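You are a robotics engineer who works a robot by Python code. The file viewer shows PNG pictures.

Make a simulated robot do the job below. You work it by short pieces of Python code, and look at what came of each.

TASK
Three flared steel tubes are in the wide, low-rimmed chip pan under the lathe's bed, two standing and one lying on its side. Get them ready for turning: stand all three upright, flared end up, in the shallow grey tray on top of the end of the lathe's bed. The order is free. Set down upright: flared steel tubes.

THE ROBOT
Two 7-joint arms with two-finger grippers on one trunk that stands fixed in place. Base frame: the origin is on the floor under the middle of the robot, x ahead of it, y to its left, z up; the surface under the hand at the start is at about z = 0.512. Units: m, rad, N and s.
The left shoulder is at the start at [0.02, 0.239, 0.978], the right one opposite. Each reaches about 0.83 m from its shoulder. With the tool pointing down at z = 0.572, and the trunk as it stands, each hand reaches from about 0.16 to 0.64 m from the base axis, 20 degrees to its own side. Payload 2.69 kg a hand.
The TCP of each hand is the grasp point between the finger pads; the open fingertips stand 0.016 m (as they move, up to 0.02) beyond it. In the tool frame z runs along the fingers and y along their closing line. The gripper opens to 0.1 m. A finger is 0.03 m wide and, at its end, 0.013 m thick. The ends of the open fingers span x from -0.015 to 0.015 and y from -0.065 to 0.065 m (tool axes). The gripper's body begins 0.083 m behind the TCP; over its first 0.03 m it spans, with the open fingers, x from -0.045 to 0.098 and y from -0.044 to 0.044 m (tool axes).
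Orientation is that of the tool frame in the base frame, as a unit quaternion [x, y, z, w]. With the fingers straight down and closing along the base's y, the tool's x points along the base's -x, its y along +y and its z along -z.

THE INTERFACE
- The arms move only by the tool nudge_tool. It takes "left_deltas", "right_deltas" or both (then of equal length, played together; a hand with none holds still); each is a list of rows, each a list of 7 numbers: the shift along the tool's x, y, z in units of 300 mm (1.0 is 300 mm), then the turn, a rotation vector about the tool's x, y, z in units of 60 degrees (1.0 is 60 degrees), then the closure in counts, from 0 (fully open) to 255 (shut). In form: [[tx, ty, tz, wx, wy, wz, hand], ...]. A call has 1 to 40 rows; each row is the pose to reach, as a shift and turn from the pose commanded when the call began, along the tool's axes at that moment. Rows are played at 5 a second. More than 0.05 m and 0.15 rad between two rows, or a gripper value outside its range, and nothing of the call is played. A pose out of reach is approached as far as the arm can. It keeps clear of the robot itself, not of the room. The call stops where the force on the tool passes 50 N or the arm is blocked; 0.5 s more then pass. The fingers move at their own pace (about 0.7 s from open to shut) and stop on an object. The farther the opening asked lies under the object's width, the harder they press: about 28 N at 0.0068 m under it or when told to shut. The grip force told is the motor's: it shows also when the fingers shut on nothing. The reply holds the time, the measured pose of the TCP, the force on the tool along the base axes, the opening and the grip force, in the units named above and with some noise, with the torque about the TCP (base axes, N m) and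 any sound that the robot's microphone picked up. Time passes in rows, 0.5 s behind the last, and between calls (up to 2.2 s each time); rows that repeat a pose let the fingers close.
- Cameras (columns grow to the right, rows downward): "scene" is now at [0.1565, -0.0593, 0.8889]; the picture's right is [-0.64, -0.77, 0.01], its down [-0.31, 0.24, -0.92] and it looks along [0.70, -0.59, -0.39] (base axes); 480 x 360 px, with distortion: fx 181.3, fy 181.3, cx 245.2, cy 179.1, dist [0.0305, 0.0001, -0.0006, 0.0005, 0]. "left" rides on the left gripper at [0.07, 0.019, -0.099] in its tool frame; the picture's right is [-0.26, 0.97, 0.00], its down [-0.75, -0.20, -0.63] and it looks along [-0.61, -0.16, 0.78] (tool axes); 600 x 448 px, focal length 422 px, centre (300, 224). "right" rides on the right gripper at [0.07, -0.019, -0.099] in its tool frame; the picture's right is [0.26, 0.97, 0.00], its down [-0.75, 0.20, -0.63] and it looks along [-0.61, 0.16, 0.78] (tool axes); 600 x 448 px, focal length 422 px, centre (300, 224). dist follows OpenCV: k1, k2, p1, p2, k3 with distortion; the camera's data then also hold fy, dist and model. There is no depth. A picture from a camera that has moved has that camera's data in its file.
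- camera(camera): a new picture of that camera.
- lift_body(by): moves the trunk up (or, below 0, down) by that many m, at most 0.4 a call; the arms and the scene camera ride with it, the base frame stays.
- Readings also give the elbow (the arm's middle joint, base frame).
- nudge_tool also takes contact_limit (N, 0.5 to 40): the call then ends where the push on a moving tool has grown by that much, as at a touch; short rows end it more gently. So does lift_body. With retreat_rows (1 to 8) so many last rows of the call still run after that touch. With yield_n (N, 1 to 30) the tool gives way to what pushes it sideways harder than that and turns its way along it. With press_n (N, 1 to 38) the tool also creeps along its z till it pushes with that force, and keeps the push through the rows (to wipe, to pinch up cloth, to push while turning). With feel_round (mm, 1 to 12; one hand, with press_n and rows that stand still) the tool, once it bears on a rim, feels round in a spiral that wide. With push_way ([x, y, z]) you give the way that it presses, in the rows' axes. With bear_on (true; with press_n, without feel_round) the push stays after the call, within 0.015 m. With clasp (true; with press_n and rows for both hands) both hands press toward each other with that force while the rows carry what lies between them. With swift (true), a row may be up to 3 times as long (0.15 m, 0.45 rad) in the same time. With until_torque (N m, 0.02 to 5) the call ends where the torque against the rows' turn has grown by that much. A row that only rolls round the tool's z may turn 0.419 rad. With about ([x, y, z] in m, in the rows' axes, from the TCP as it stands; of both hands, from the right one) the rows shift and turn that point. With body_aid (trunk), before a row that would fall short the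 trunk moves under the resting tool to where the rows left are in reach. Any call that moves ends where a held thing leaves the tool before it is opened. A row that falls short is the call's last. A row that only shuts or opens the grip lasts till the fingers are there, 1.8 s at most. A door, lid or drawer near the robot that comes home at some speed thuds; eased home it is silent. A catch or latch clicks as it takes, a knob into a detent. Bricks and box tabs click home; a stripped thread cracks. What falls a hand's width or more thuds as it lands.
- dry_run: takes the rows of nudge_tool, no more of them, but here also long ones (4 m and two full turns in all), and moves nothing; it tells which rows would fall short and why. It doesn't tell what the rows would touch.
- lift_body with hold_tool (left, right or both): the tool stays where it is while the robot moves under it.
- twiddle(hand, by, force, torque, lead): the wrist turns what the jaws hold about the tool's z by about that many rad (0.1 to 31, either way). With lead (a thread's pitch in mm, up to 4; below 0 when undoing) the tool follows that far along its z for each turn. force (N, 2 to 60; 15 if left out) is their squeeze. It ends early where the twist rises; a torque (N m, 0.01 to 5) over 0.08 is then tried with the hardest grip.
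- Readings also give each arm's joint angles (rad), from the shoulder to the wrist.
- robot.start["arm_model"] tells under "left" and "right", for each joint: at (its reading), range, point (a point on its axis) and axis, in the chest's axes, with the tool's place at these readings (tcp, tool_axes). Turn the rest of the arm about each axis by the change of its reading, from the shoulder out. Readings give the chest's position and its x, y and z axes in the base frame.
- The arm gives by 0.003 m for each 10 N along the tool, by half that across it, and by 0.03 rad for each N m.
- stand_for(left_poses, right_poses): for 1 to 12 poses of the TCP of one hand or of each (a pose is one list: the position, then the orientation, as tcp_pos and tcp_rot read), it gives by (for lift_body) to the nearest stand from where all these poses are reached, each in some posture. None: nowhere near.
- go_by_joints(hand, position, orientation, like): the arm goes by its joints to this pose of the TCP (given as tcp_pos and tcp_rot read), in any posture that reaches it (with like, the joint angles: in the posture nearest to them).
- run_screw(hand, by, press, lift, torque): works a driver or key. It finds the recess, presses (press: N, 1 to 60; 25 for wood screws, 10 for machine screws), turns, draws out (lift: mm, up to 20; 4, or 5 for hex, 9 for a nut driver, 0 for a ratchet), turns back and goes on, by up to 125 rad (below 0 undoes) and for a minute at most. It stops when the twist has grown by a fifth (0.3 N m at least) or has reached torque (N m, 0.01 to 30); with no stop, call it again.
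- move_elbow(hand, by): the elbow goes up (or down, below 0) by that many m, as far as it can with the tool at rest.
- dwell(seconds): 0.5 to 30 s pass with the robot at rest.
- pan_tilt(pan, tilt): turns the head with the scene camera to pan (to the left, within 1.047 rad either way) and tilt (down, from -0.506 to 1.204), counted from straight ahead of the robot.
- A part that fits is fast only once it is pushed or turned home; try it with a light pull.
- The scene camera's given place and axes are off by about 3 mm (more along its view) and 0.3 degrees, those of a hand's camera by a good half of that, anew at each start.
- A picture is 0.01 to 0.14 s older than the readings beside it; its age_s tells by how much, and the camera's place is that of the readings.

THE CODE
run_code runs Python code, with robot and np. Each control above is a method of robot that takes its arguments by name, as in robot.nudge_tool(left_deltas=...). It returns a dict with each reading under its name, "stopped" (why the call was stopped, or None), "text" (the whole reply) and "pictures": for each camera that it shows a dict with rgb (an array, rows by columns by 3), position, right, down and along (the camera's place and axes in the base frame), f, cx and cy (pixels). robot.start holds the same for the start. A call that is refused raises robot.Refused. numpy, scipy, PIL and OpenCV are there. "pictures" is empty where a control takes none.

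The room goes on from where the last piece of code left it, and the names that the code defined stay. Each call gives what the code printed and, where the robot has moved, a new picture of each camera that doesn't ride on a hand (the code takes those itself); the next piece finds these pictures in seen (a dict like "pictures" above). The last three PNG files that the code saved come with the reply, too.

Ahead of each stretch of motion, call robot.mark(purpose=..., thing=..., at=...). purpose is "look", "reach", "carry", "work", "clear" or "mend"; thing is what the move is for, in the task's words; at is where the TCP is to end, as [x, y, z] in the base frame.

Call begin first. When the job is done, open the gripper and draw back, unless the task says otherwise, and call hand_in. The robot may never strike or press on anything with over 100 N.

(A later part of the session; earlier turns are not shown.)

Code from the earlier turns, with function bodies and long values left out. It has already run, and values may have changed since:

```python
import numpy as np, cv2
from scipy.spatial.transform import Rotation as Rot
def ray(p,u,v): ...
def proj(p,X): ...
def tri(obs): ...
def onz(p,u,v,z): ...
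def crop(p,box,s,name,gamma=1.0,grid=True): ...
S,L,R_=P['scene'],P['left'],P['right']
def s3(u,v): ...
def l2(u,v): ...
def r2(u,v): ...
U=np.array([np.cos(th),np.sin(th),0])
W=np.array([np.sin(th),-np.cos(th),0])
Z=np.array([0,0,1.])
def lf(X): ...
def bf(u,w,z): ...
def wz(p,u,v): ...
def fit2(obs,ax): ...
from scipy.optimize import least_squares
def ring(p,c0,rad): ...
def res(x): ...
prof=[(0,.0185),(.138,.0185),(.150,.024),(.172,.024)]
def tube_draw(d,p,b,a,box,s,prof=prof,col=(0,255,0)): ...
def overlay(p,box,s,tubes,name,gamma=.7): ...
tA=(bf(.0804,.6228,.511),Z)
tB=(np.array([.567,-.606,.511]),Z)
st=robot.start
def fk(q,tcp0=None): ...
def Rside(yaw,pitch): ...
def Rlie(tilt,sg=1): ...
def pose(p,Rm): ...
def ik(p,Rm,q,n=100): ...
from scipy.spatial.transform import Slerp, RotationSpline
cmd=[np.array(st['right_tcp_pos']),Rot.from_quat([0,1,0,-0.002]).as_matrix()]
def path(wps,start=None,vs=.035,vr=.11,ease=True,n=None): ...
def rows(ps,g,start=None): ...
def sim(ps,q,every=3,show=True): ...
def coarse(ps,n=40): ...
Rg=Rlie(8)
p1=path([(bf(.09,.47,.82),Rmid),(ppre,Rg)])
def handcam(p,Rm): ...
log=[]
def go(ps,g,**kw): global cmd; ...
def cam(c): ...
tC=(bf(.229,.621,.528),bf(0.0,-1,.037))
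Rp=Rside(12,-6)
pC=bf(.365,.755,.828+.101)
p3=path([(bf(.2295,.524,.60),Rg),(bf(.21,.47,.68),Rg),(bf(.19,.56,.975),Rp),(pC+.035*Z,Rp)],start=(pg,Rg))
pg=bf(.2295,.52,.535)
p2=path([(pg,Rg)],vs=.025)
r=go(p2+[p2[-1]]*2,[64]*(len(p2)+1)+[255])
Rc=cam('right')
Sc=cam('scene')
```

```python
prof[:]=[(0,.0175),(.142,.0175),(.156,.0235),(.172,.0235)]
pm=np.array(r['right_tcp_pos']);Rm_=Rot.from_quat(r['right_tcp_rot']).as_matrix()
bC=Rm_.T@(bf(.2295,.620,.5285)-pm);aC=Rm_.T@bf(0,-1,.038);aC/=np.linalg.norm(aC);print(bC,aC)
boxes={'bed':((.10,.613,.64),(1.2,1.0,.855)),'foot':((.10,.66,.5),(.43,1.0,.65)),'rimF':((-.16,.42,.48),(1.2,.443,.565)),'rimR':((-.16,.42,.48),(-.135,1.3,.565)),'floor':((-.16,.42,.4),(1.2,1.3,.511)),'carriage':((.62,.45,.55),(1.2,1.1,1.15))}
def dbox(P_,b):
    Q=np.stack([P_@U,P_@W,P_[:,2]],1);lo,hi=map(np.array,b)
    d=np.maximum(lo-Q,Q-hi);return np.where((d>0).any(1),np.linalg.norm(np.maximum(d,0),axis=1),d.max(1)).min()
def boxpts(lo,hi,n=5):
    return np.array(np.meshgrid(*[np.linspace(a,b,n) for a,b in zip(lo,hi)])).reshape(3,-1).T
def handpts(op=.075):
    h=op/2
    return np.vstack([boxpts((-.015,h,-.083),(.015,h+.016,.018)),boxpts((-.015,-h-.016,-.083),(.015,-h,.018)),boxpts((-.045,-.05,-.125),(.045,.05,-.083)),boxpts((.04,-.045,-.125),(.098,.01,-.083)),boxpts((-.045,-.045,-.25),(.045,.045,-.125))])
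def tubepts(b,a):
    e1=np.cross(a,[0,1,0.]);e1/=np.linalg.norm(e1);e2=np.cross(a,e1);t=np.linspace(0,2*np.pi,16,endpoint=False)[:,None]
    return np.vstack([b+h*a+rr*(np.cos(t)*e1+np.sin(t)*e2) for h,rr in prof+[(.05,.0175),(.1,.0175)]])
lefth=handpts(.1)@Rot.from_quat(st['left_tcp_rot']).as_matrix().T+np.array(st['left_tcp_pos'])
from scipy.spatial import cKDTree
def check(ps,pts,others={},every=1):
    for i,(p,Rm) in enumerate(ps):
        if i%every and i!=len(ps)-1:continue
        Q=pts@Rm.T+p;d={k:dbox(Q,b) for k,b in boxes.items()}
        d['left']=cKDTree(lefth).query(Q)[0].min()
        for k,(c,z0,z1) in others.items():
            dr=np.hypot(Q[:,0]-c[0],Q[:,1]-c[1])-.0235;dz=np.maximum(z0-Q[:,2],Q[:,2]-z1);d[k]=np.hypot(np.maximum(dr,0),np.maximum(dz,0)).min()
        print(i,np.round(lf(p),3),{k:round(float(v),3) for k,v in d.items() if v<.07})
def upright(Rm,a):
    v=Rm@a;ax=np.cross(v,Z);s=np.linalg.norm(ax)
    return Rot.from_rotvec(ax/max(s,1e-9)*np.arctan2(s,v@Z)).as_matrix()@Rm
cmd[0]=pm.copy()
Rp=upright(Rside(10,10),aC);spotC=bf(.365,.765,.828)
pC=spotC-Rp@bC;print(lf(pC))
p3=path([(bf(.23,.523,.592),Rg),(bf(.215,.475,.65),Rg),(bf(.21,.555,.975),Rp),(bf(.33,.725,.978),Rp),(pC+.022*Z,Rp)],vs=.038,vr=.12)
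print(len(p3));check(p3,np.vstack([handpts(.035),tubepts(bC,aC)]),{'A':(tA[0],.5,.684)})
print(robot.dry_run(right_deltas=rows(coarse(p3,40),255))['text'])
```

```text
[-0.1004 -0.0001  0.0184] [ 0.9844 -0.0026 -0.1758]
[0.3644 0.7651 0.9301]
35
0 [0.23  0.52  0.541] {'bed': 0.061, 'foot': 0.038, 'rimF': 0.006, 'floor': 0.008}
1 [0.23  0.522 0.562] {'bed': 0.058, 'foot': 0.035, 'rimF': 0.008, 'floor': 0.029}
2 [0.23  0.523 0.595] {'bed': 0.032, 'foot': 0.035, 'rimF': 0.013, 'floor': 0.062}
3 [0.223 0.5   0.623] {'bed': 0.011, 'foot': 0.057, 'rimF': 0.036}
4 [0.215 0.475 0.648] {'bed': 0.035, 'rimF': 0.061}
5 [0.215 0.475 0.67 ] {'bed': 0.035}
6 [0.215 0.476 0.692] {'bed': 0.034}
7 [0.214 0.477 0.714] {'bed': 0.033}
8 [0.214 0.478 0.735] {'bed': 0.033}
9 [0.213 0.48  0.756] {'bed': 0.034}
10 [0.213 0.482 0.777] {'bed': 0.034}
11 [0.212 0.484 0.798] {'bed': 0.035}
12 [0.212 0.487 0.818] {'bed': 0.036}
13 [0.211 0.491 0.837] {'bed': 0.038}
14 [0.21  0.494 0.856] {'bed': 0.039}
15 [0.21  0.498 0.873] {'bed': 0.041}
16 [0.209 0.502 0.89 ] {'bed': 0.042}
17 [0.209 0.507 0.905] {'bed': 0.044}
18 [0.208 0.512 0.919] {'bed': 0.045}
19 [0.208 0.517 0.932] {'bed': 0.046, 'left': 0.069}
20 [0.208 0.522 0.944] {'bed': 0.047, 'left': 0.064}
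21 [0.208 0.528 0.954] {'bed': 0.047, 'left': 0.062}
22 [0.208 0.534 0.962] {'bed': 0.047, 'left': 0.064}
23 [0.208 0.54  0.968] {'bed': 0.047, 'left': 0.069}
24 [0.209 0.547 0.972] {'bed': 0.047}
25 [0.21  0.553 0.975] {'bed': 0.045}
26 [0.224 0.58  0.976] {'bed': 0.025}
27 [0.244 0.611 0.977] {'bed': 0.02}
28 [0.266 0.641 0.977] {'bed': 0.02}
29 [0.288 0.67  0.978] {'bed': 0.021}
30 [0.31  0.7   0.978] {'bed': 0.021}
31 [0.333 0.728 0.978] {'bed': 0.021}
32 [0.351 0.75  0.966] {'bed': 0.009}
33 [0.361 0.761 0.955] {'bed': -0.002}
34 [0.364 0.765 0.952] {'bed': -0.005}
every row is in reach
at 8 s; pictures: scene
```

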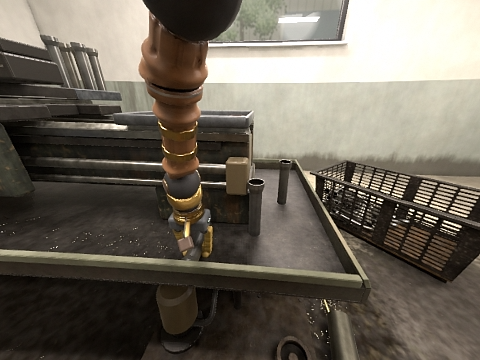

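```python
boxes['bed']=((.10,.613,.64),(1.2,1.0,.828));boxes['trF']=((.105,.635,.82),(.47,.667,.855));boxes['trR']=((.105,.635,.82),(.122,.97,.855))
p3=path([(bf(.23,.524,.588),Rg),(bf(.215,.472,.638),Rg),(bf(.205,.555,.98),Rp),(bf(.33,.725,.984),Rp),(pC+.02*Z,Rp)],vs=.036,vr=.115)
print(len(p3))
robot.mark(purpose='carry',thing='lying flared steel tube',at=list(map(float,pC)))
r=go(p3,255)
Rc=cam('right');Sc=cam('scene');Lc=cam('left')
def held(r,b,a):
    Rm=Rot.from_quat(r['right_tcp_rot']).as_matrix();return (np.array(r['right_tcp_pos'])+Rm@b,Rm@a)
t=held(r,bC,aC);print(lf(t[0]),t[1])
overlay(Rc,(0,0,600,448),2,[t],'b.png',1)
overlay(Sc,(60,20,260,150),6,[t],'a.png',.8)
overlay(Lc,(0,200,360,448),4,[t],'c.png',.9)
```

```text
36
stopped None | t 15.7 tcp(lathe) [0.363  0.7685 0.9491] err [ 0.0014 -0.0034 -0.001 ] rot err [-0.0017 -0.0009 -0.0041]
F [0.3, -0.1, -2.8] T [0.0, -0.03, 0.01] w 0.0306 grip 26.9 q [1.84, 0.599, 1.061, 1.03, 0.283, 0.166, 1.693] elbow [-0.0687  0.4905  1.0381] chest [0.0171, -0.0007, 0.9778]
> right joints allow a turn about the tool's z of: [2.967, -6.283]
[0.3635 0.7686 0.847 ] [-0.0009  0.0017  1.    ]
at 16 s; pictures: scene, b.png, a.png, c.png
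```

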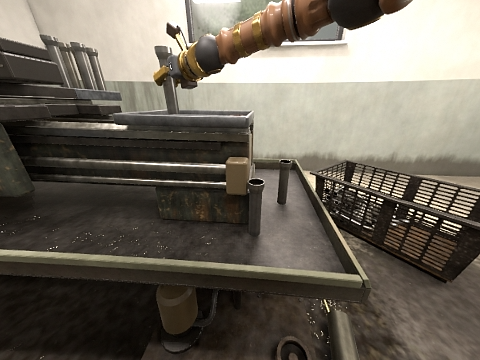

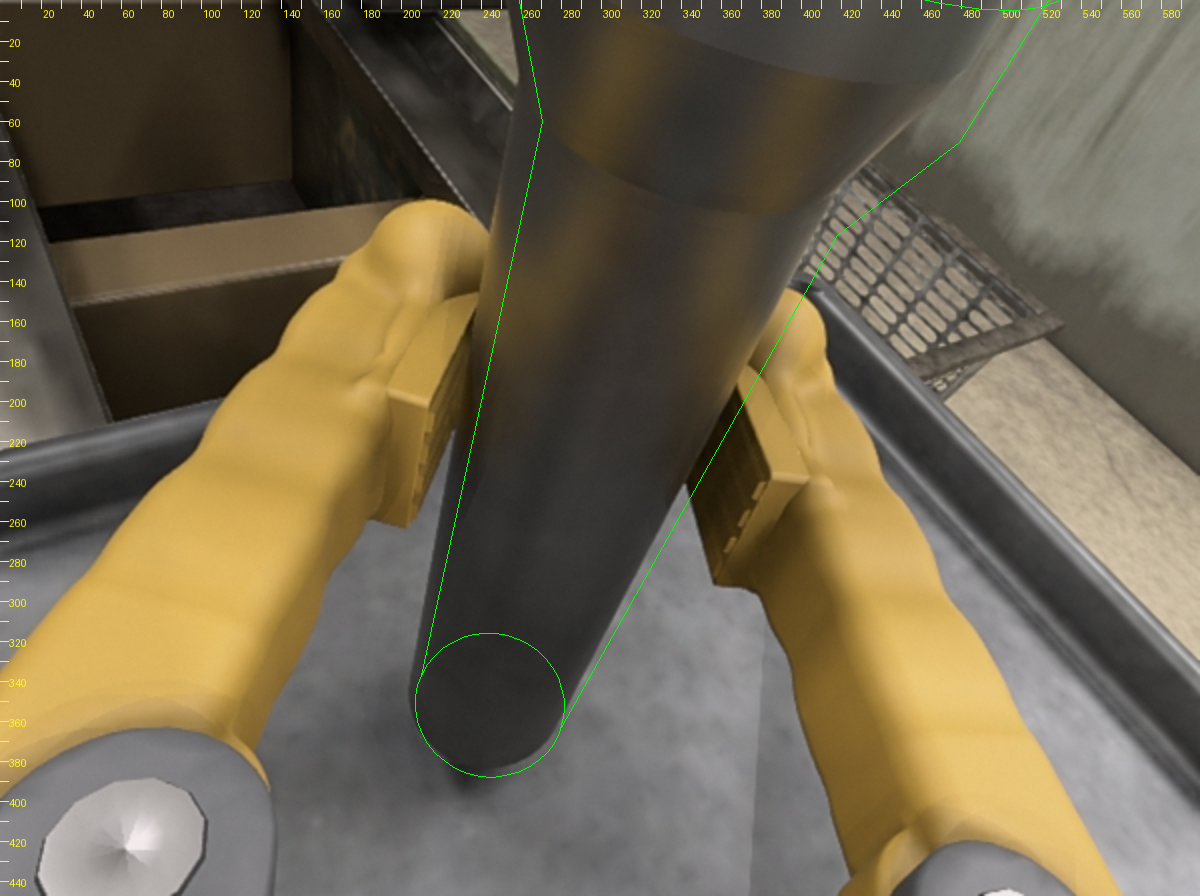

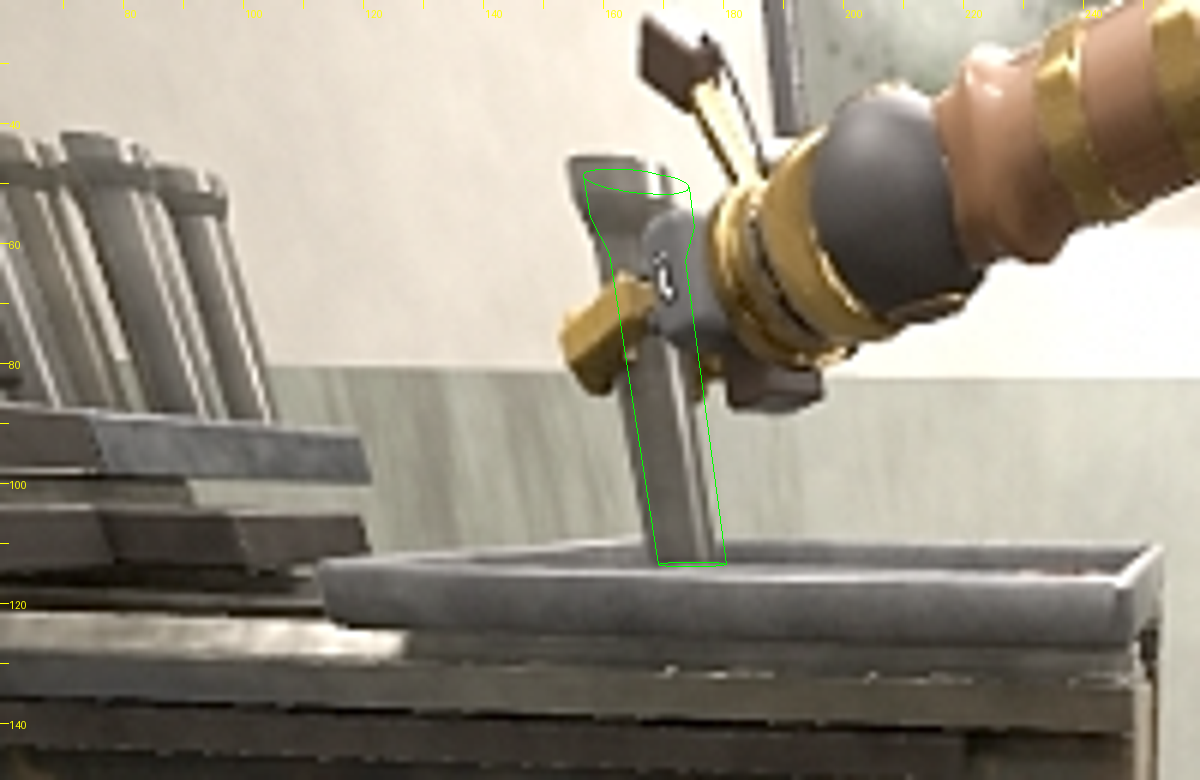

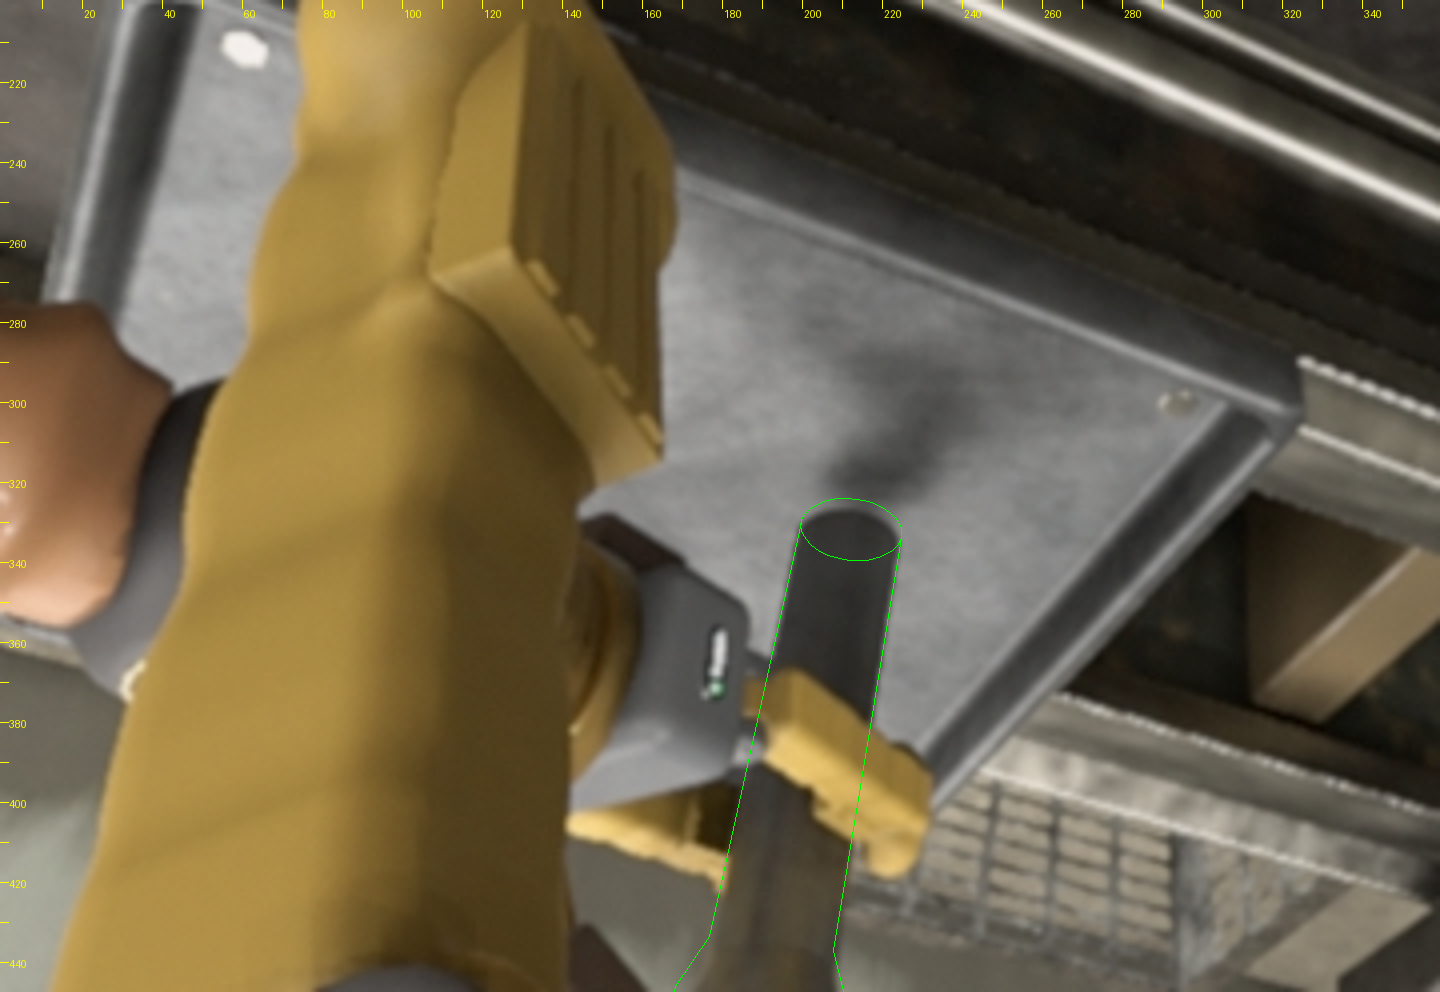

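```python
def lower(steps,lim=3):
    ps=[(cmd[0]-Z*d,cmd[1]) for d in np.cumsum(steps)]
    return go(ps,255,contact_limit=lim)
r=lower([.004]*3+[.0025]*2+[.0013]*12)
t=held(r,bC,aC);print(lf(t[0]),t[1])
Lc=cam('left');overlay(Lc,(100,250,340,448),5,[t],'c.png',.9)
```

```text
stopped stopped in row 10 (right hand): the force on the tool changed by as much as was asked; the commanded pose now lies on the row's line, as far along as the tool got | t 18.1 tcp(lathe) [0.3635 0.7689 0.9321] err [ 0.002  -0.0033  0.0146] rot err [-0.0016  0.0007 -0.0012]
F [-0.5, -1.3, -1.0] T [-0.05, -0.02, 0.0] w 0.0306 grip 27.6 q [1.77, 0.614, 1.143, 1.03, 0.227, 0.18, 1.676] elbow [-0.0743  0.4925  1.0209] chest [0.0168, -0.0007, 0.9778]
> right joints allow a turn about the tool's z of: [2.967, -6.283]
> stopped in row 10 (right hand): the force on the tool changed by as much as was asked; the commanded pose now lies on the row's line, as far along as the tool got
[0.3639 0.7688 0.83  ] [0.0007 0.0016 1.    ]
at 18 s; pictures: scene, c.png
```

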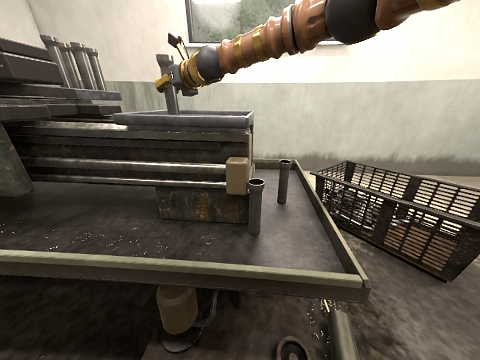

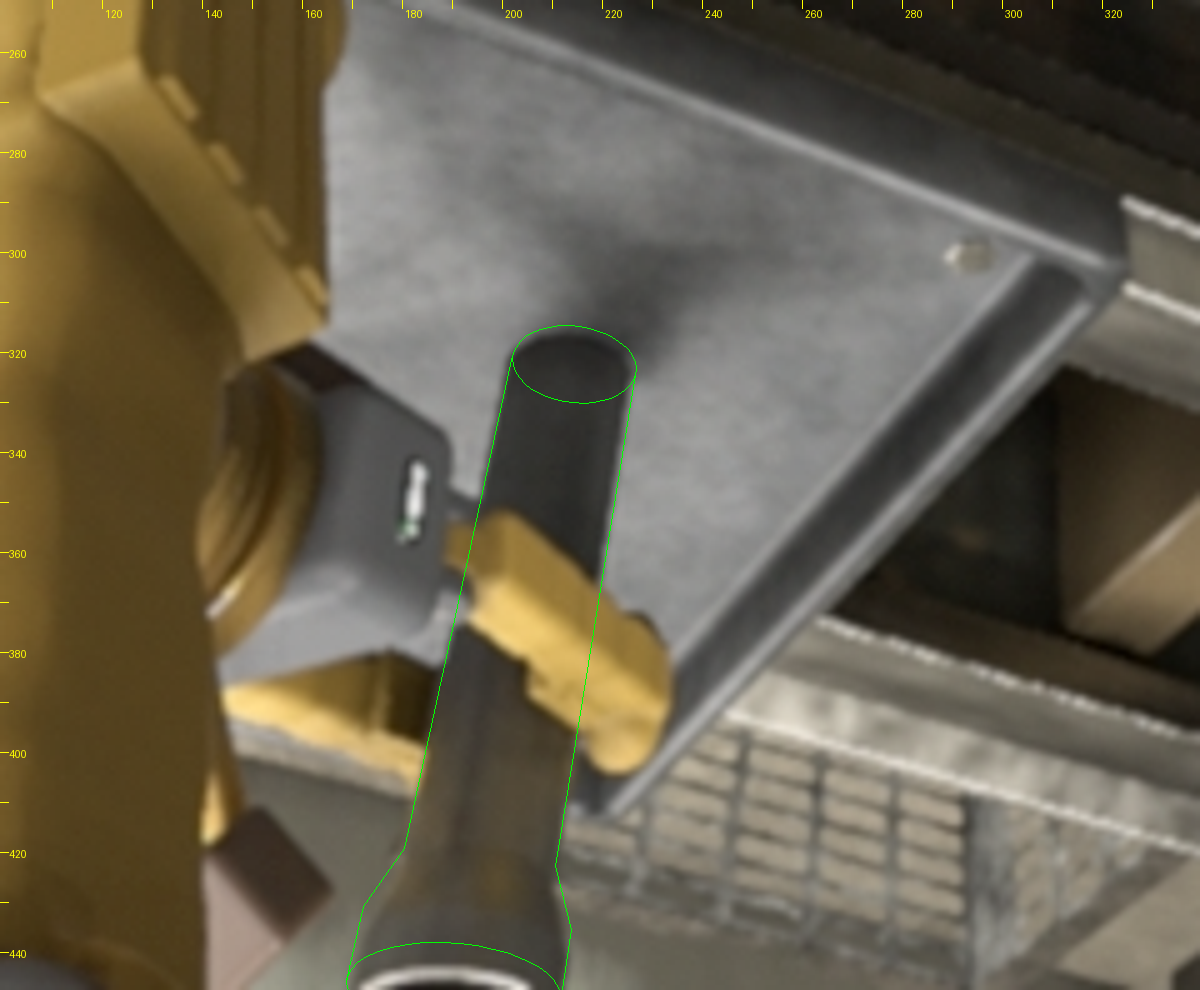

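```python
posC=t[0].copy()
boxes['bed']=((.10,.625,.64),(1.2,1.0,.828));boxes['block']=((.106,.611,.638),(.17,.68,.745))
boxes['foot']=((.095,.655,.5),(.43,1.0,.65))
RA=Rside(14,20);pA=np.array([.4945,-.3869,.614])
preA=pA-.085*RA[:,2]
back=cmd[0]-.075*cmd[1][:,2]+.012*Z
Rmid=Rside(10,14)
pr=path([(back,cmd[1]),(bf(.12,.56,.93),Rmid),(preA+.1*Z-.01*U,RA),(preA,RA)],vs=.038)
pin=path([(pA,RA)],start=(preA,RA),vs=.022)
print(len(pr));check(pr+pin,handpts(.075),{'C':(posC,.83,1.005),'A':(pA,.5,.684)})
q=sim(pr+pin,np.array(r['right_joint angles']))
RpA=Rside(-5,20);spotA=bf(.275,.78,.831);pAp=spotA+Z*(.614-.511)
pc=path([(pA+.012*Z-.012*W-.012*U,RA),(pA+.09*Z-.065*W-.035*U,RA),(bf(.09,.56,.97),Rside(4,20)),(bf(.23,.735,.99),RpA),(pAp+.018*Z,RpA)],start=(pA,RA),vs=.036)
bA=RA.T@(-Z*(.614-.511));aA=RA.T@Z
print(len(pc));check(pc,np.vstack([handpts(.035),tubepts(bA,aA)]),{'C':(posC,.83,1.005)})
print(robot.dry_run(right_deltas=rows(coarse(pr,16)+coarse(pin,3)+coarse(pc,20),64))['text'])
```

```text
21
0 [0.357 0.765 0.936] {'trF': 0.051, 'C': 0.014}
1 [0.341 0.755 0.944] {'trF': 0.06, 'C': 0.013}
2 [0.316 0.737 0.955] {'C': 0.028}
3 [0.288 0.714 0.957] {'C': 0.057}
4 [0.262 0.69  0.956] {}
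5 [0.235 0.665 0.954] {}
6 [0.209 0.641 0.951] {'trF': 0.069, 'trR': 0.069}
7 [0.183 0.616 0.947] {}
8 [0.156 0.591 0.942] {'trF': 0.068, 'trR': 0.07}
9 [0.13  0.568 0.934] {'trF': 0.062, 'trR': 0.062}
10 [0.102 0.555 0.917] {'trF': 0.056, 'trR': 0.056}
11 [0.077 0.556 0.891] {'bed': 0.061, 'trF': 0.056, 'trR': 0.056}
12 [0.055 0.562 0.863] {'bed': 0.062, 'trF': 0.063, 'trR': 0.063}
13 [0.035 0.569 0.834] {'bed': 0.07}
14 [0.018 0.575 0.802] {}
15 [0.005 0.58  0.769] {}
16 [0.002 0.582 0.733] {'A': 0.066}
17 [0.003 0.582 0.697] {'A': 0.054}
18 [0.007 0.582 0.667] {'A': 0.048}
19 [0.01  0.582 0.649] {'A': 0.046}
20 [0.012 0.582 0.643] {'A': 0.045}
21 [0.016 0.584 0.641] {'A': 0.042}
22 [0.025 0.59  0.638] {'bed': 0.067, 'block': 0.06, 'A': 0.033}
23 [0.04  0.598 0.631] {'bed': 0.053, 'foot': 0.057, 'block': 0.044, 'A': 0.022}
24 [0.056 0.608 0.624] {'bed': 0.039, 'foot': 0.039, 'block': 0.027, 'A': 0.015}
25 [0.07  0.616 0.619] {'bed': 0.033, 'foot': 0.026, 'block': 0.02, 'A': 0.014}
26 [0.078 0.621 0.615] {'bed': 0.028, 'foot': 0.017, 'block': 0.019, 'A': 0.014}
27 [0.08  0.623 0.614] {'bed': 0.027, 'foot': 0.015, 'block': 0.019, 'A': 0.014}
0 [0.36 0.76 0.94] q [1.79 0.64 1.14 1.08 0.23 0.2  1.67] el [-0.07  0.51  1.02] wr [0.19 0.65 0.97] 
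3 [0.29 0.71 0.96] q [1.96 0.91 1.07 1.57 0.24 0.4  1.64] el [-0.16  0.51  1.04] wr [0.12 0.6  0.99] 
6 [0.21 0.64 0.95] q [2.11 1.19 0.99 2.03 0.27 0.59 1.54] el [-0.25  0.5   1.04] wr [0.04 0.53 0.99] 
9 [0.13 0.57 0.93] q [2.23 1.51 0.93 2.41 0.35 0.73 1.34] el [-0.33  0.46  0.99] wr [-0.03  0.45  0.98] 
12 [0.05 0.56 0.86] q [2.13 1.87 0.89 2.45 0.44 0.52 0.97] el [-0.4   0.38  0.92] wr [-0.11  0.46  0.92] 
15 [0.01 0.58 0.77] q [2.05 1.99 0.71 2.26 0.34 0.21 0.85] el [-0.42  0.35  0.91] wr [-0.16  0.48  0.84] 
18 [0.01 0.58 0.67] q [2.43 2.11 0.21 2.04 0.14 0.08 0.8 ] el [-0.4   0.34  0.84] wr [-0.16  0.48  0.74] 
21 [0.02 0.58 0.64] q [2.54 2.15 0.09 1.97 0.12 0.06 0.78] el [-0.39  0.34  0.82] wr [-0.15  0.49  0.71] 
24 [0.06 0.61 0.62] q [ 2.83  2.16 -0.14  1.84  0.12  0.09  0.77] el [-0.35  0.36  0.8 ] wr [-0.11  0.51  0.69] 
27 [0.08 0.62 0.61] q [ 2.97  2.23 -0.21  1.75  0.58  0.12  0.26] el [-0.32  0.37  0.77] wr [-0.09  0.52  0.68] 
23
0 [0.076 0.618 0.618] {'bed': 0.004, 'foot': 0.014, 'floor': 0.004, 'block': 0.007}
1 [0.065 0.607 0.631] {'bed': 0.016, 'foot': 0.028, 'floor': 0.017, 'block': 0.015}
2 [0.054 0.588 0.652] {'bed': 0.036, 'foot': 0.049, 'floor': 0.038, 'block': 0.034}
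3 [0.046 0.568 0.679] {'bed': 0.054, 'floor': 0.065, 'block': 0.051}
4 [0.046 0.557 0.711] {'bed': 0.059, 'block': 0.057}
5 [0.05  0.554 0.744] {'bed': 0.058, 'block': 0.056}
6 [0.055 0.552 0.778] {'bed': 0.056, 'block': 0.061}
7 [0.059 0.55  0.813] {'bed': 0.054, 'trF': 0.064, 'trR': 0.064, 'block': 0.059}
8 [0.064 0.55  0.847] {'bed': 0.057, 'trF': 0.062, 'trR': 0.062, 'block': 0.057}
9 [0.069 0.55  0.881] {'bed': 0.064, 'trF': 0.067, 'trR': 0.067, 'block': 0.063}
10 [0.075 0.551 0.914] {'bed': 0.061}
11 [0.082 0.554 0.948] {'bed': 0.059, 'trF': 0.067, 'trR': 0.067}
12 [0.096 0.567 0.974] {'bed': 0.059, 'trF': 0.054, 'trR': 0.054}
13 [0.116 0.594 0.98 ] {'bed': 0.05, 'trF': 0.032, 'trR': 0.032}
14 [0.137 0.621 0.983] {'bed': 0.052, 'trF': 0.025, 'trR': 0.025}
15 [0.157 0.648 0.986] {'bed': 0.055, 'trF': 0.028, 'trR': 0.033}
16 [0.179 0.675 0.988] {'bed': 0.057, 'trF': 0.03, 'trR': 0.049}
17 [0.2   0.702 0.989] {'bed': 0.058, 'trF': 0.036, 'trR': 0.068}
18 [0.223 0.728 0.99 ] {'bed': 0.059, 'trF': 0.054}
19 [0.246 0.751 0.983] {'bed': 0.052, 'C': 0.058}
20 [0.263 0.768 0.967] {'bed': 0.036, 'C': 0.038}
21 [0.272 0.777 0.956] {'bed': 0.025, 'C': 0.029}
22 [0.275 0.78  0.952] {'bed': 0.021, 'C': 0.026}
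every row is in reach
at 18 s; pictures: scene
```

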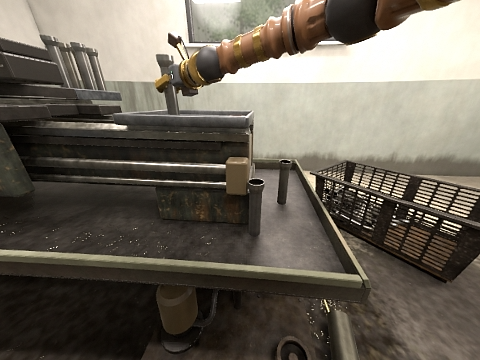

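```python
robot.mark(purpose='look',thing='room for the elbow beside the chip pan',at=list(map(float,cmd[0])))
r_=robot.pan_tilt(pan=-1.04,tilt=0.45)
Sc=cam('scene');print(Sc['position'],Sc['along'])
print(proj(Sc,np.array([bf(-.42,.35,.85),bf(-.35,.4,.8),bf(-.42,.35,0)])))
crop(Sc,(0,0,480,360),3,'a.png',.8)
```

```text
[ 0.1559 -0.0592  0.8843] [ 0.6818 -0.579  -0.4471]
[[1050.8995  126.8422]
 [ 640.7076  166.8307]
 [ 428.0115  446.8426]]
at 19 s; pictures: scene, a.png
```

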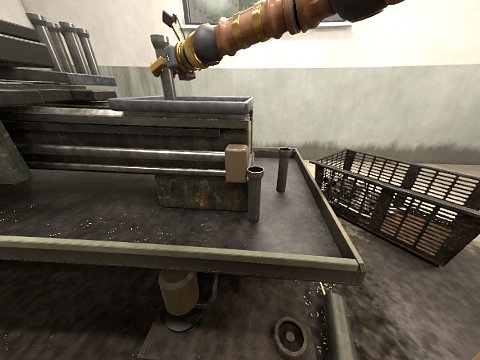

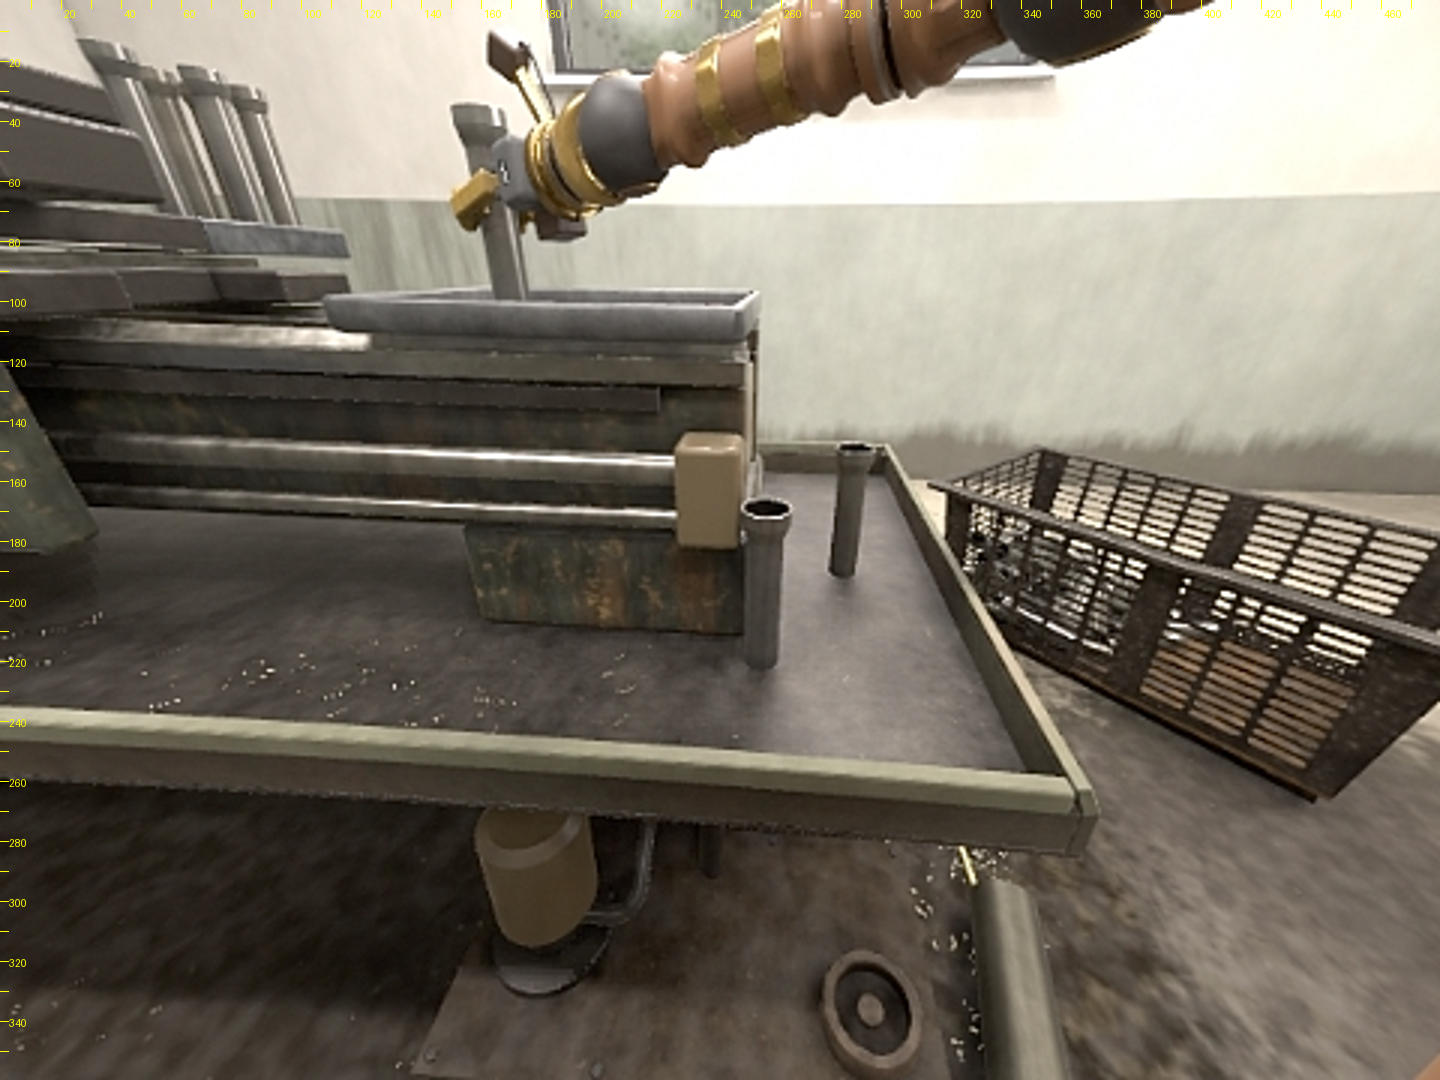

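```python
print(r_['text'])
print(lf(onz(Sc,479,359,0)),lf(onz(Sc,479,300,0)),lf(onz(Sc,400,359,0)),lf(onz(Sc,436,266,0)))
```

```text
clock: 19.1
left_tcp_pos: [0.4275, -0.0662, 1.112]
left_tcp_rot: [-0.001, 1.0, 0.002, -0.001]
left_force: [0.6, 0.5, -0.4]
left_ft_torque: [0.0, 0.0, -0.02]
left_gripper_width: 0.1
left_finger_force: 0.0
left_joint angles: [2.295, -0.19, 1.592, 0.716, 2.15, 1.997, -2.098]
left_elbow: [0.2478, 0.1495, 1.1839]
right_tcp_pos: [0.7987, -0.292, 0.9321]
right_tcp_rot: [0.764, 0.066, 0.639, -0.056]
right_force: [-0.4, -0.5, -1.7]
right_ft_torque: [-0.03, -0.02, 0.0]
right_gripper_width: 0.0306
right_finger_force: 27.9
right_joint angles: [1.772, 0.614, 1.141, 1.031, 0.229, 0.18, 1.676]
right_elbow: [0.294, -0.3995, 1.0214]
trunk travel left (down, up): [-0.206, 0.484]
chest position: [0.0169, -0.0006, 0.9778]
chest axes: [[0.9998, 0.0, -0.0175], [0.0, 1.0, 0.0002], [0.0175, -0.0002, 0.9998]]
head pan, tilt: [-0.698, 0.45]
cut short: leg 1
[-0.7472  0.5658  0.    ] [-0.9638  0.7938  0.    ] [-0.4676  0.5272  0.    ] [-0.9233  0.9645  0.    ]
at 19 s; pictures: none, as the robot has not moved
```

```python
crop(Sc,(380,260,480,360),8,'a.png',.6)
o,d=ray(Sc,478,358)
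for s in (.1,.2,.3,.5,.7,.9):print(s,o+s*d,lf(o+s*d))
```

```text
0.1 [ 0.1332 -0.1275  0.8149] [0.0054 0.1843 0.8149]
0.2 [ 0.1106 -0.1958  0.7454] [-0.0587  0.2171  0.7454]
0.3 [ 0.0879 -0.2641  0.676 ] [-0.1228  0.2498  0.676 ]
0.5 [ 0.0426 -0.4007  0.5371] [-0.251   0.3152  0.5371]
0.7 [-0.0027 -0.5373  0.3982] [-0.3792  0.3807  0.3982]
0.9 [-0.048  -0.6738  0.2593] [-0.5073  0.4461  0.2593]
at 19 s; pictures: a.png
```

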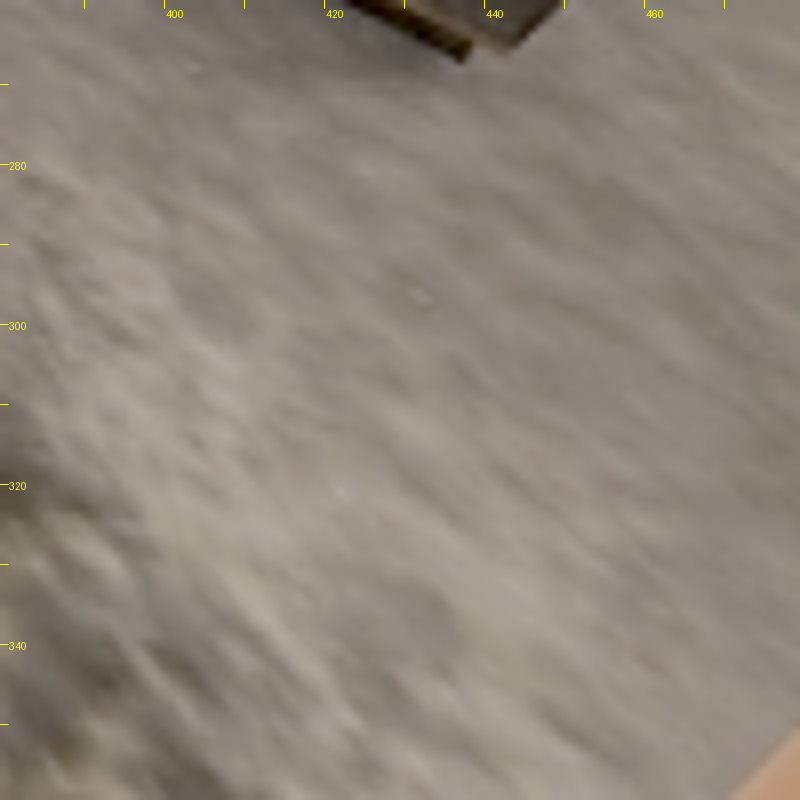

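```python
robot.mark(purpose='clear',thing='flared steel tube standing in the tray',at=list(map(float,back)))
here=(cmd[0].copy(),cmd[1].copy())
pb=path([(back,cmd[1])],vs=.03,n=4)
r=go([here,here]+pb,[150,64]+[64]*len(pb))
Lc=cam('left');overlay(Lc,(100,250,340,448),4,[(posC,Z)],'c.png',.9)
RA=Rside(12,20);preA=pA-.085*RA[:,2]
pr=path([(bf(.13,.57,.93),Rmid),(preA+.1*Z-.01*U,RA),(preA,RA)],vs=.038)
robot.mark(purpose='reach',thing='near standing flared steel tube',at=list(map(float,pA)))
r=go(pr,64)
Rc=cam('right');overlay(Rc,(0,0,600,448),2,[tA,tB],'b.png',.7)
```

```text
stopped None | t 21.2 tcp(lathe) [0.3023 0.7259 0.9576] err [-0.001   0.0003  0.0002] rot err [0.0057 0.0018 0.0022]
F [1.1, 0.0, 0.0] T [-0.01, -0.03, 0.01] w 0.0745 grip 0.2 q [1.929, 0.857, 1.091, 1.473, 0.246, 0.36, 1.642] elbow [-0.1548  0.5004  1.0469] chest [0.0167, -0.0006, 0.9778]
> right joints allow a turn about the tool's z of: [2.618, -5.585]
stopped None | t 25.5 tcp(lathe) [0.0152 0.5766 0.6435] err [-0.0007  0.0036  0.0004] rot err [ 0.0052  0.     -0.0004]
F [0.0, 0.2, 0.0] T [0.02, -0.04, 0.02] w 0.0745 grip 0.0 q [2.524, 2.176, 0.105, 2.005, -0.115, 0.113, 0.998] elbow [-0.3959  0.3181  0.8148] chest [0.0165, -0.0006, 0.9778]
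> right joints allow a turn about the tool's z of: [3.491, -5.411]
at 25 s; pictures: scene, c.png, b.png
```

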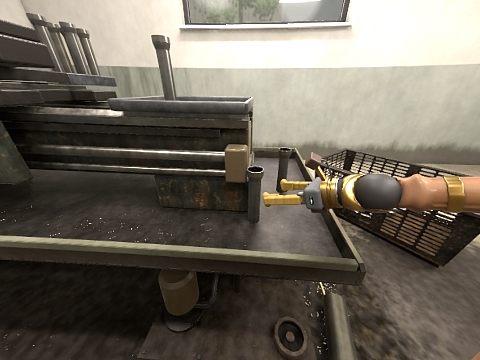

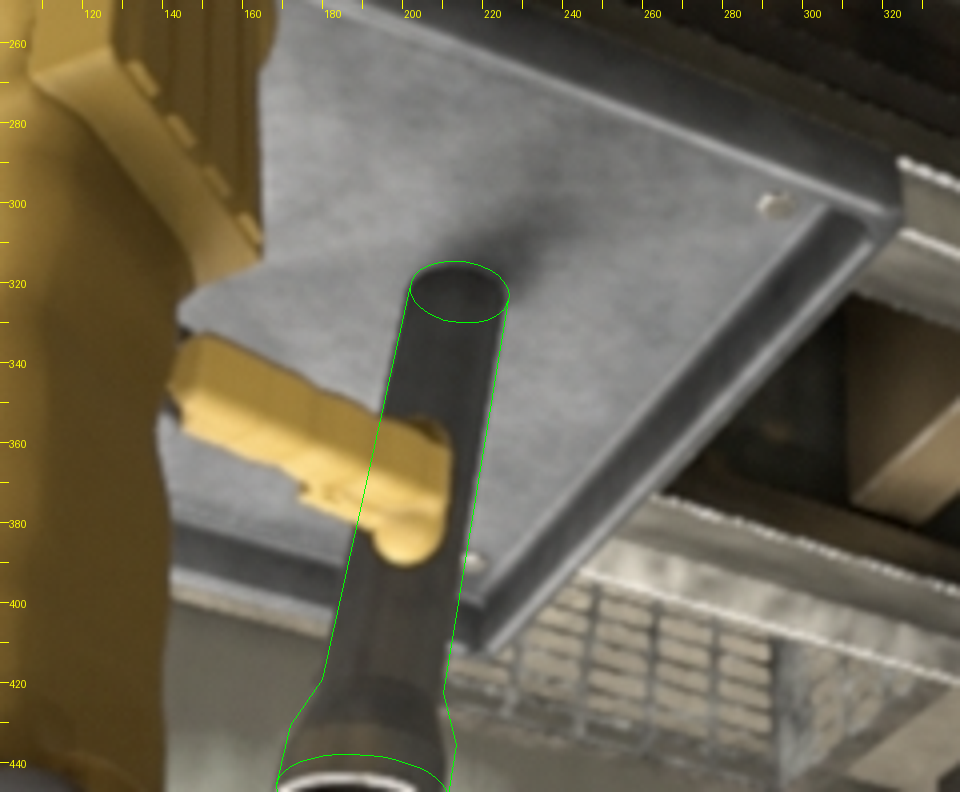

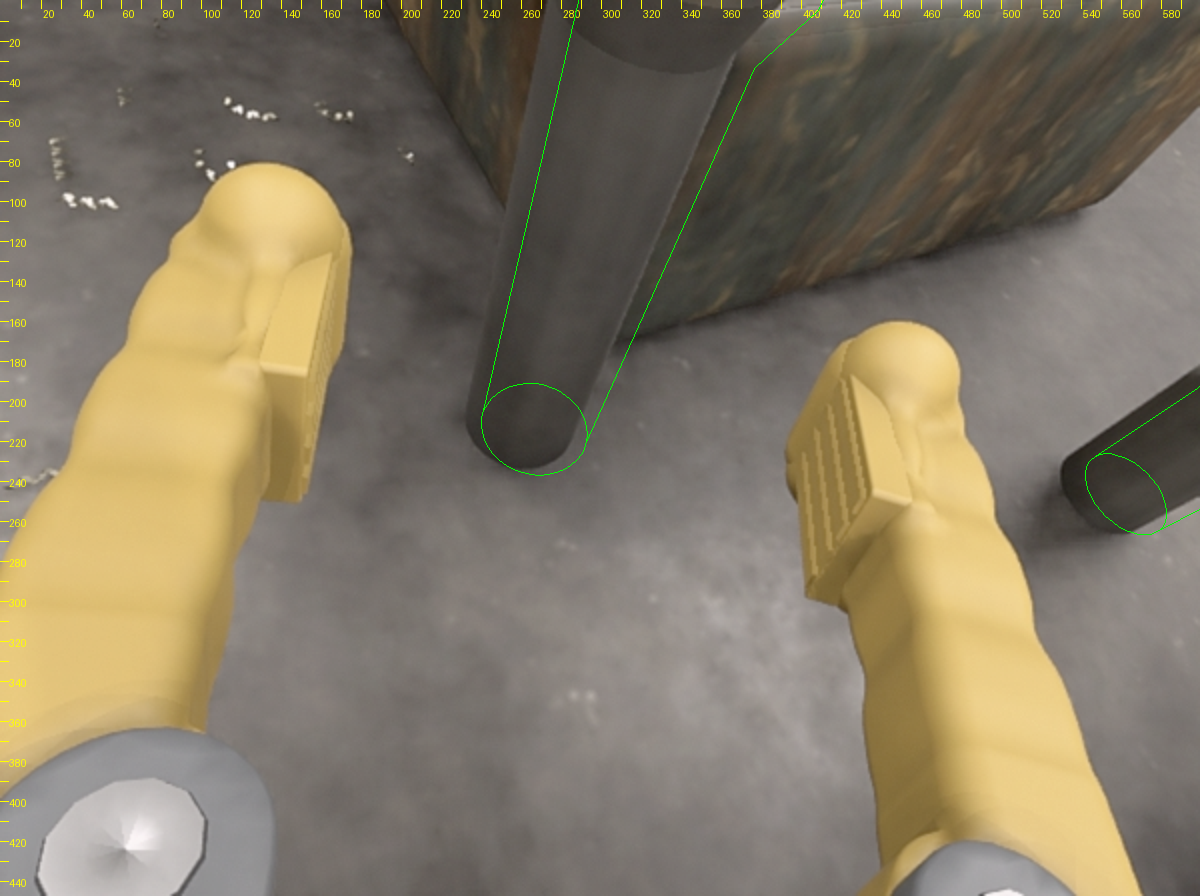

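```python
def fit_xy(p,edges,x0,rad=.0175,bottom=[],zf=.511):
    # edges: silhouette pixels of the plain body of an upright tube
    def res(x):
        out=[]
        for u,v in edges:
            o,d=ray(p,u,v);n=np.cross(d,Z);n/=np.linalg.norm(n);out.append(abs(n[:2]@(x-o[:2]))-rad)
        for u,v in bottom:
            q=onz(p,u,v,zf);out.append(np.linalg.norm(q[:2]-x)-rad)
        return out
    f=least_squares(res,x0);return f.x,np.round(f.fun,4)
xa,e=fit_xy(Rc,[(272,10),(252.5,100),(240,170),(366,30),(337,100),(305,175)],pA[:2],bottom=[(262,233),(245,229),(280,226)]);print(xa,e,xa-pA[:2], RA.T@np.r_[xa-pA[:2],0])
xb,e=fit_xy(Rc,[(599,183),(560,209),(599,247),(575,260)],tB[0][:2],bottom=[(530,240),(540,257),(555,265)]);print(xb,e)
# the held tube of before, in the tool's axes: shows the camera's own sideways error
hc=handcam(np.zeros(3),np.eye(3))
Rm=Rot.from_quat(r['right_tcp_rot']).as_matrix();pm=np.array(r['right_tcp_pos'])
hc=dict(position=Rm.T@(Rc['position']-pm),right=Rm.T@Rc['right'],down=Rm.T@Rc['down'],along=Rm.T@Rc['along'],f=421.9,cx=300,cy=224);print(hc)
def res(x):
    out=[];b=np.array([0,x[0],x[1]]);a=np.array([1,x[2],x[3]]);a/=np.linalg.norm(a)
    for u,v in [(257,60),(245,115),(226,220),(207,330),(405,110),(393,142),(343,241),(290,338)]:
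        o,d=ray(hc,u,v);n=np.cross(d,a);n/=np.linalg.norm(n);out.append(abs(n@(b-o))-.0175)
    return out
f=least_squares(res,[0,0,0,-.17]);print(f.x,np.round(f.fun,4))
Sc=cam('scene');overlay(Sc,(200,120,380,240),7,[(np.r_[xa,.511],Z),(np.r_[xb,.511],Z)],'a.png')
```

```text
[ 0.4949 -0.382 ] [ 0.0002  0.0009  0.0002  0.0006  0.0008  0.0006 -0.0005  0.0003 -0.0006] [0.0004 0.0049] [ 0.0005 -0.0047  0.0013]
[ 0.5632 -0.5955] [-0.0004  0.0002  0.0001  0.0001  0.0002  0.0002 -0.0005]
{'position': array([ 0.0704, -0.0183, -0.0986]), 'right': array([ 0.2588,  0.9659, -0.0002]), 'down': array([-0.7514,  0.2011, -0.6284]), 'along': array([-0.607 ,  0.1628,  0.7778]), 'f': 421.9, 'cx': 300, 'cy': 224}
[-0.0018  0.0003 -0.012  -0.168 ] [-0.0003  0.0002  0.0002 -0.0001 -0.0006  0.0003  0.0006 -0.0003]
at 25 s; pictures: a.png
```

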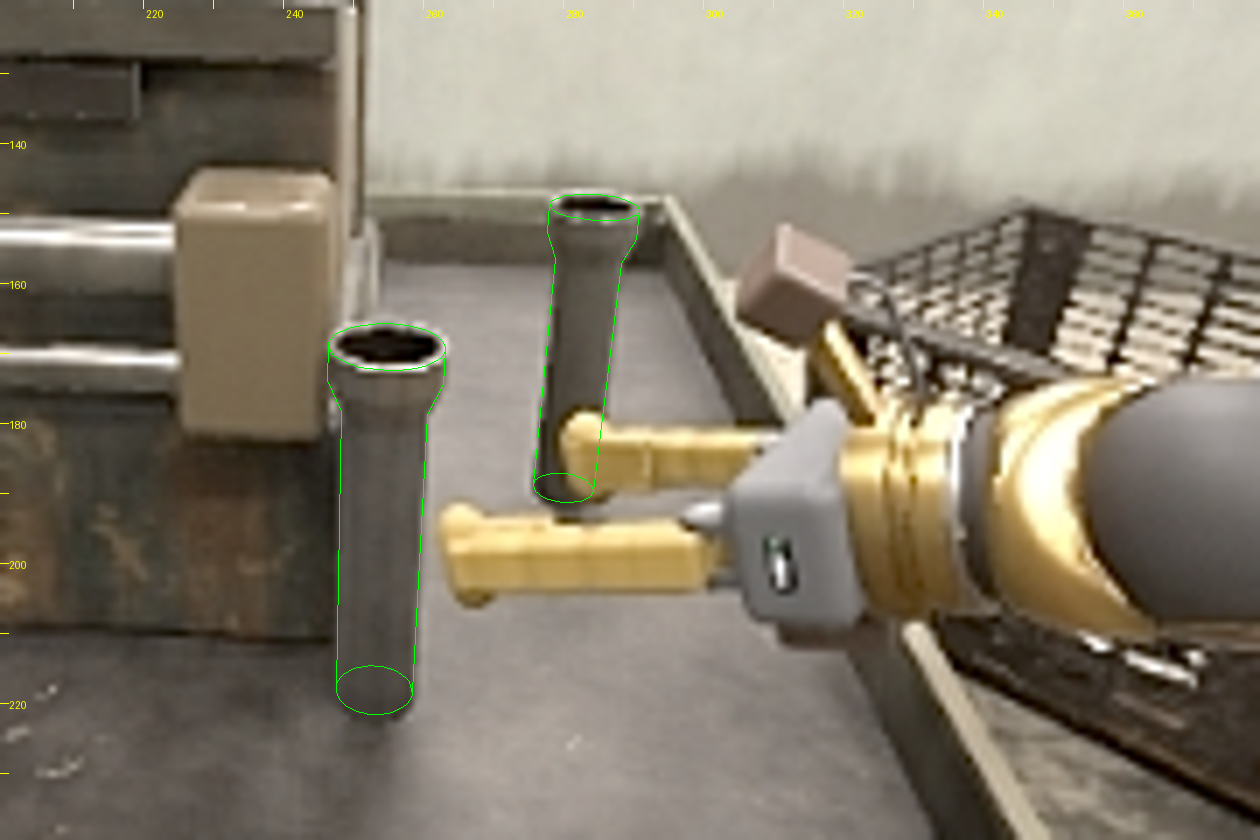

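```python
def sync(r):
    cmd[0]=np.array(r['right_tcp_pos'])
    Rm=Rot.from_quat(r['right_tcp_rot'])
    cmd[1]=Slerp([0,1],Rot.concatenate([Rot.from_matrix(cmd[1]),Rm]))(.7).as_matrix()
sync(r)
pA=np.array([.4952,-.3838,.614])
pin=path([(pA,RA)],vs=.022)
g=[64]*(len(pin)-2)+[85,110]
r=go(pin+[pin[-1]]*2,g+[150,255])
Rc=cam('right');overlay(Rc,(0,0,600,448),2,[(np.r_[xa,.511],Z)],'b.png',.7)
```

```text
stopped None | t 27.9 tcp(lathe) [0.0767 0.6179 0.6123] err [-0.0067 -0.0023 -0.0017] rot err [ 0.0008 -0.0016  0.0062]
F [0.2, 0.4, 0.1] T [-0.02, 0.01, 0.02] w 0.0566 grip 0.0 q [2.916, 2.412, -0.024, 1.773, 0.934, 0.248, -0.246] elbow [-0.3229  0.3171  0.7364] chest [0.0165, -0.0005, 0.9782]
> right hand out of reach, approached as far as the arm can: row 7 (row 7: joint 1 at its end (1 is at the shoulder); short by 0.005 m and 0.0 rad)
> right joints allow a turn about the tool's z of: [3.491, -2.793]
at 28 s; pictures: scene, b.png
```

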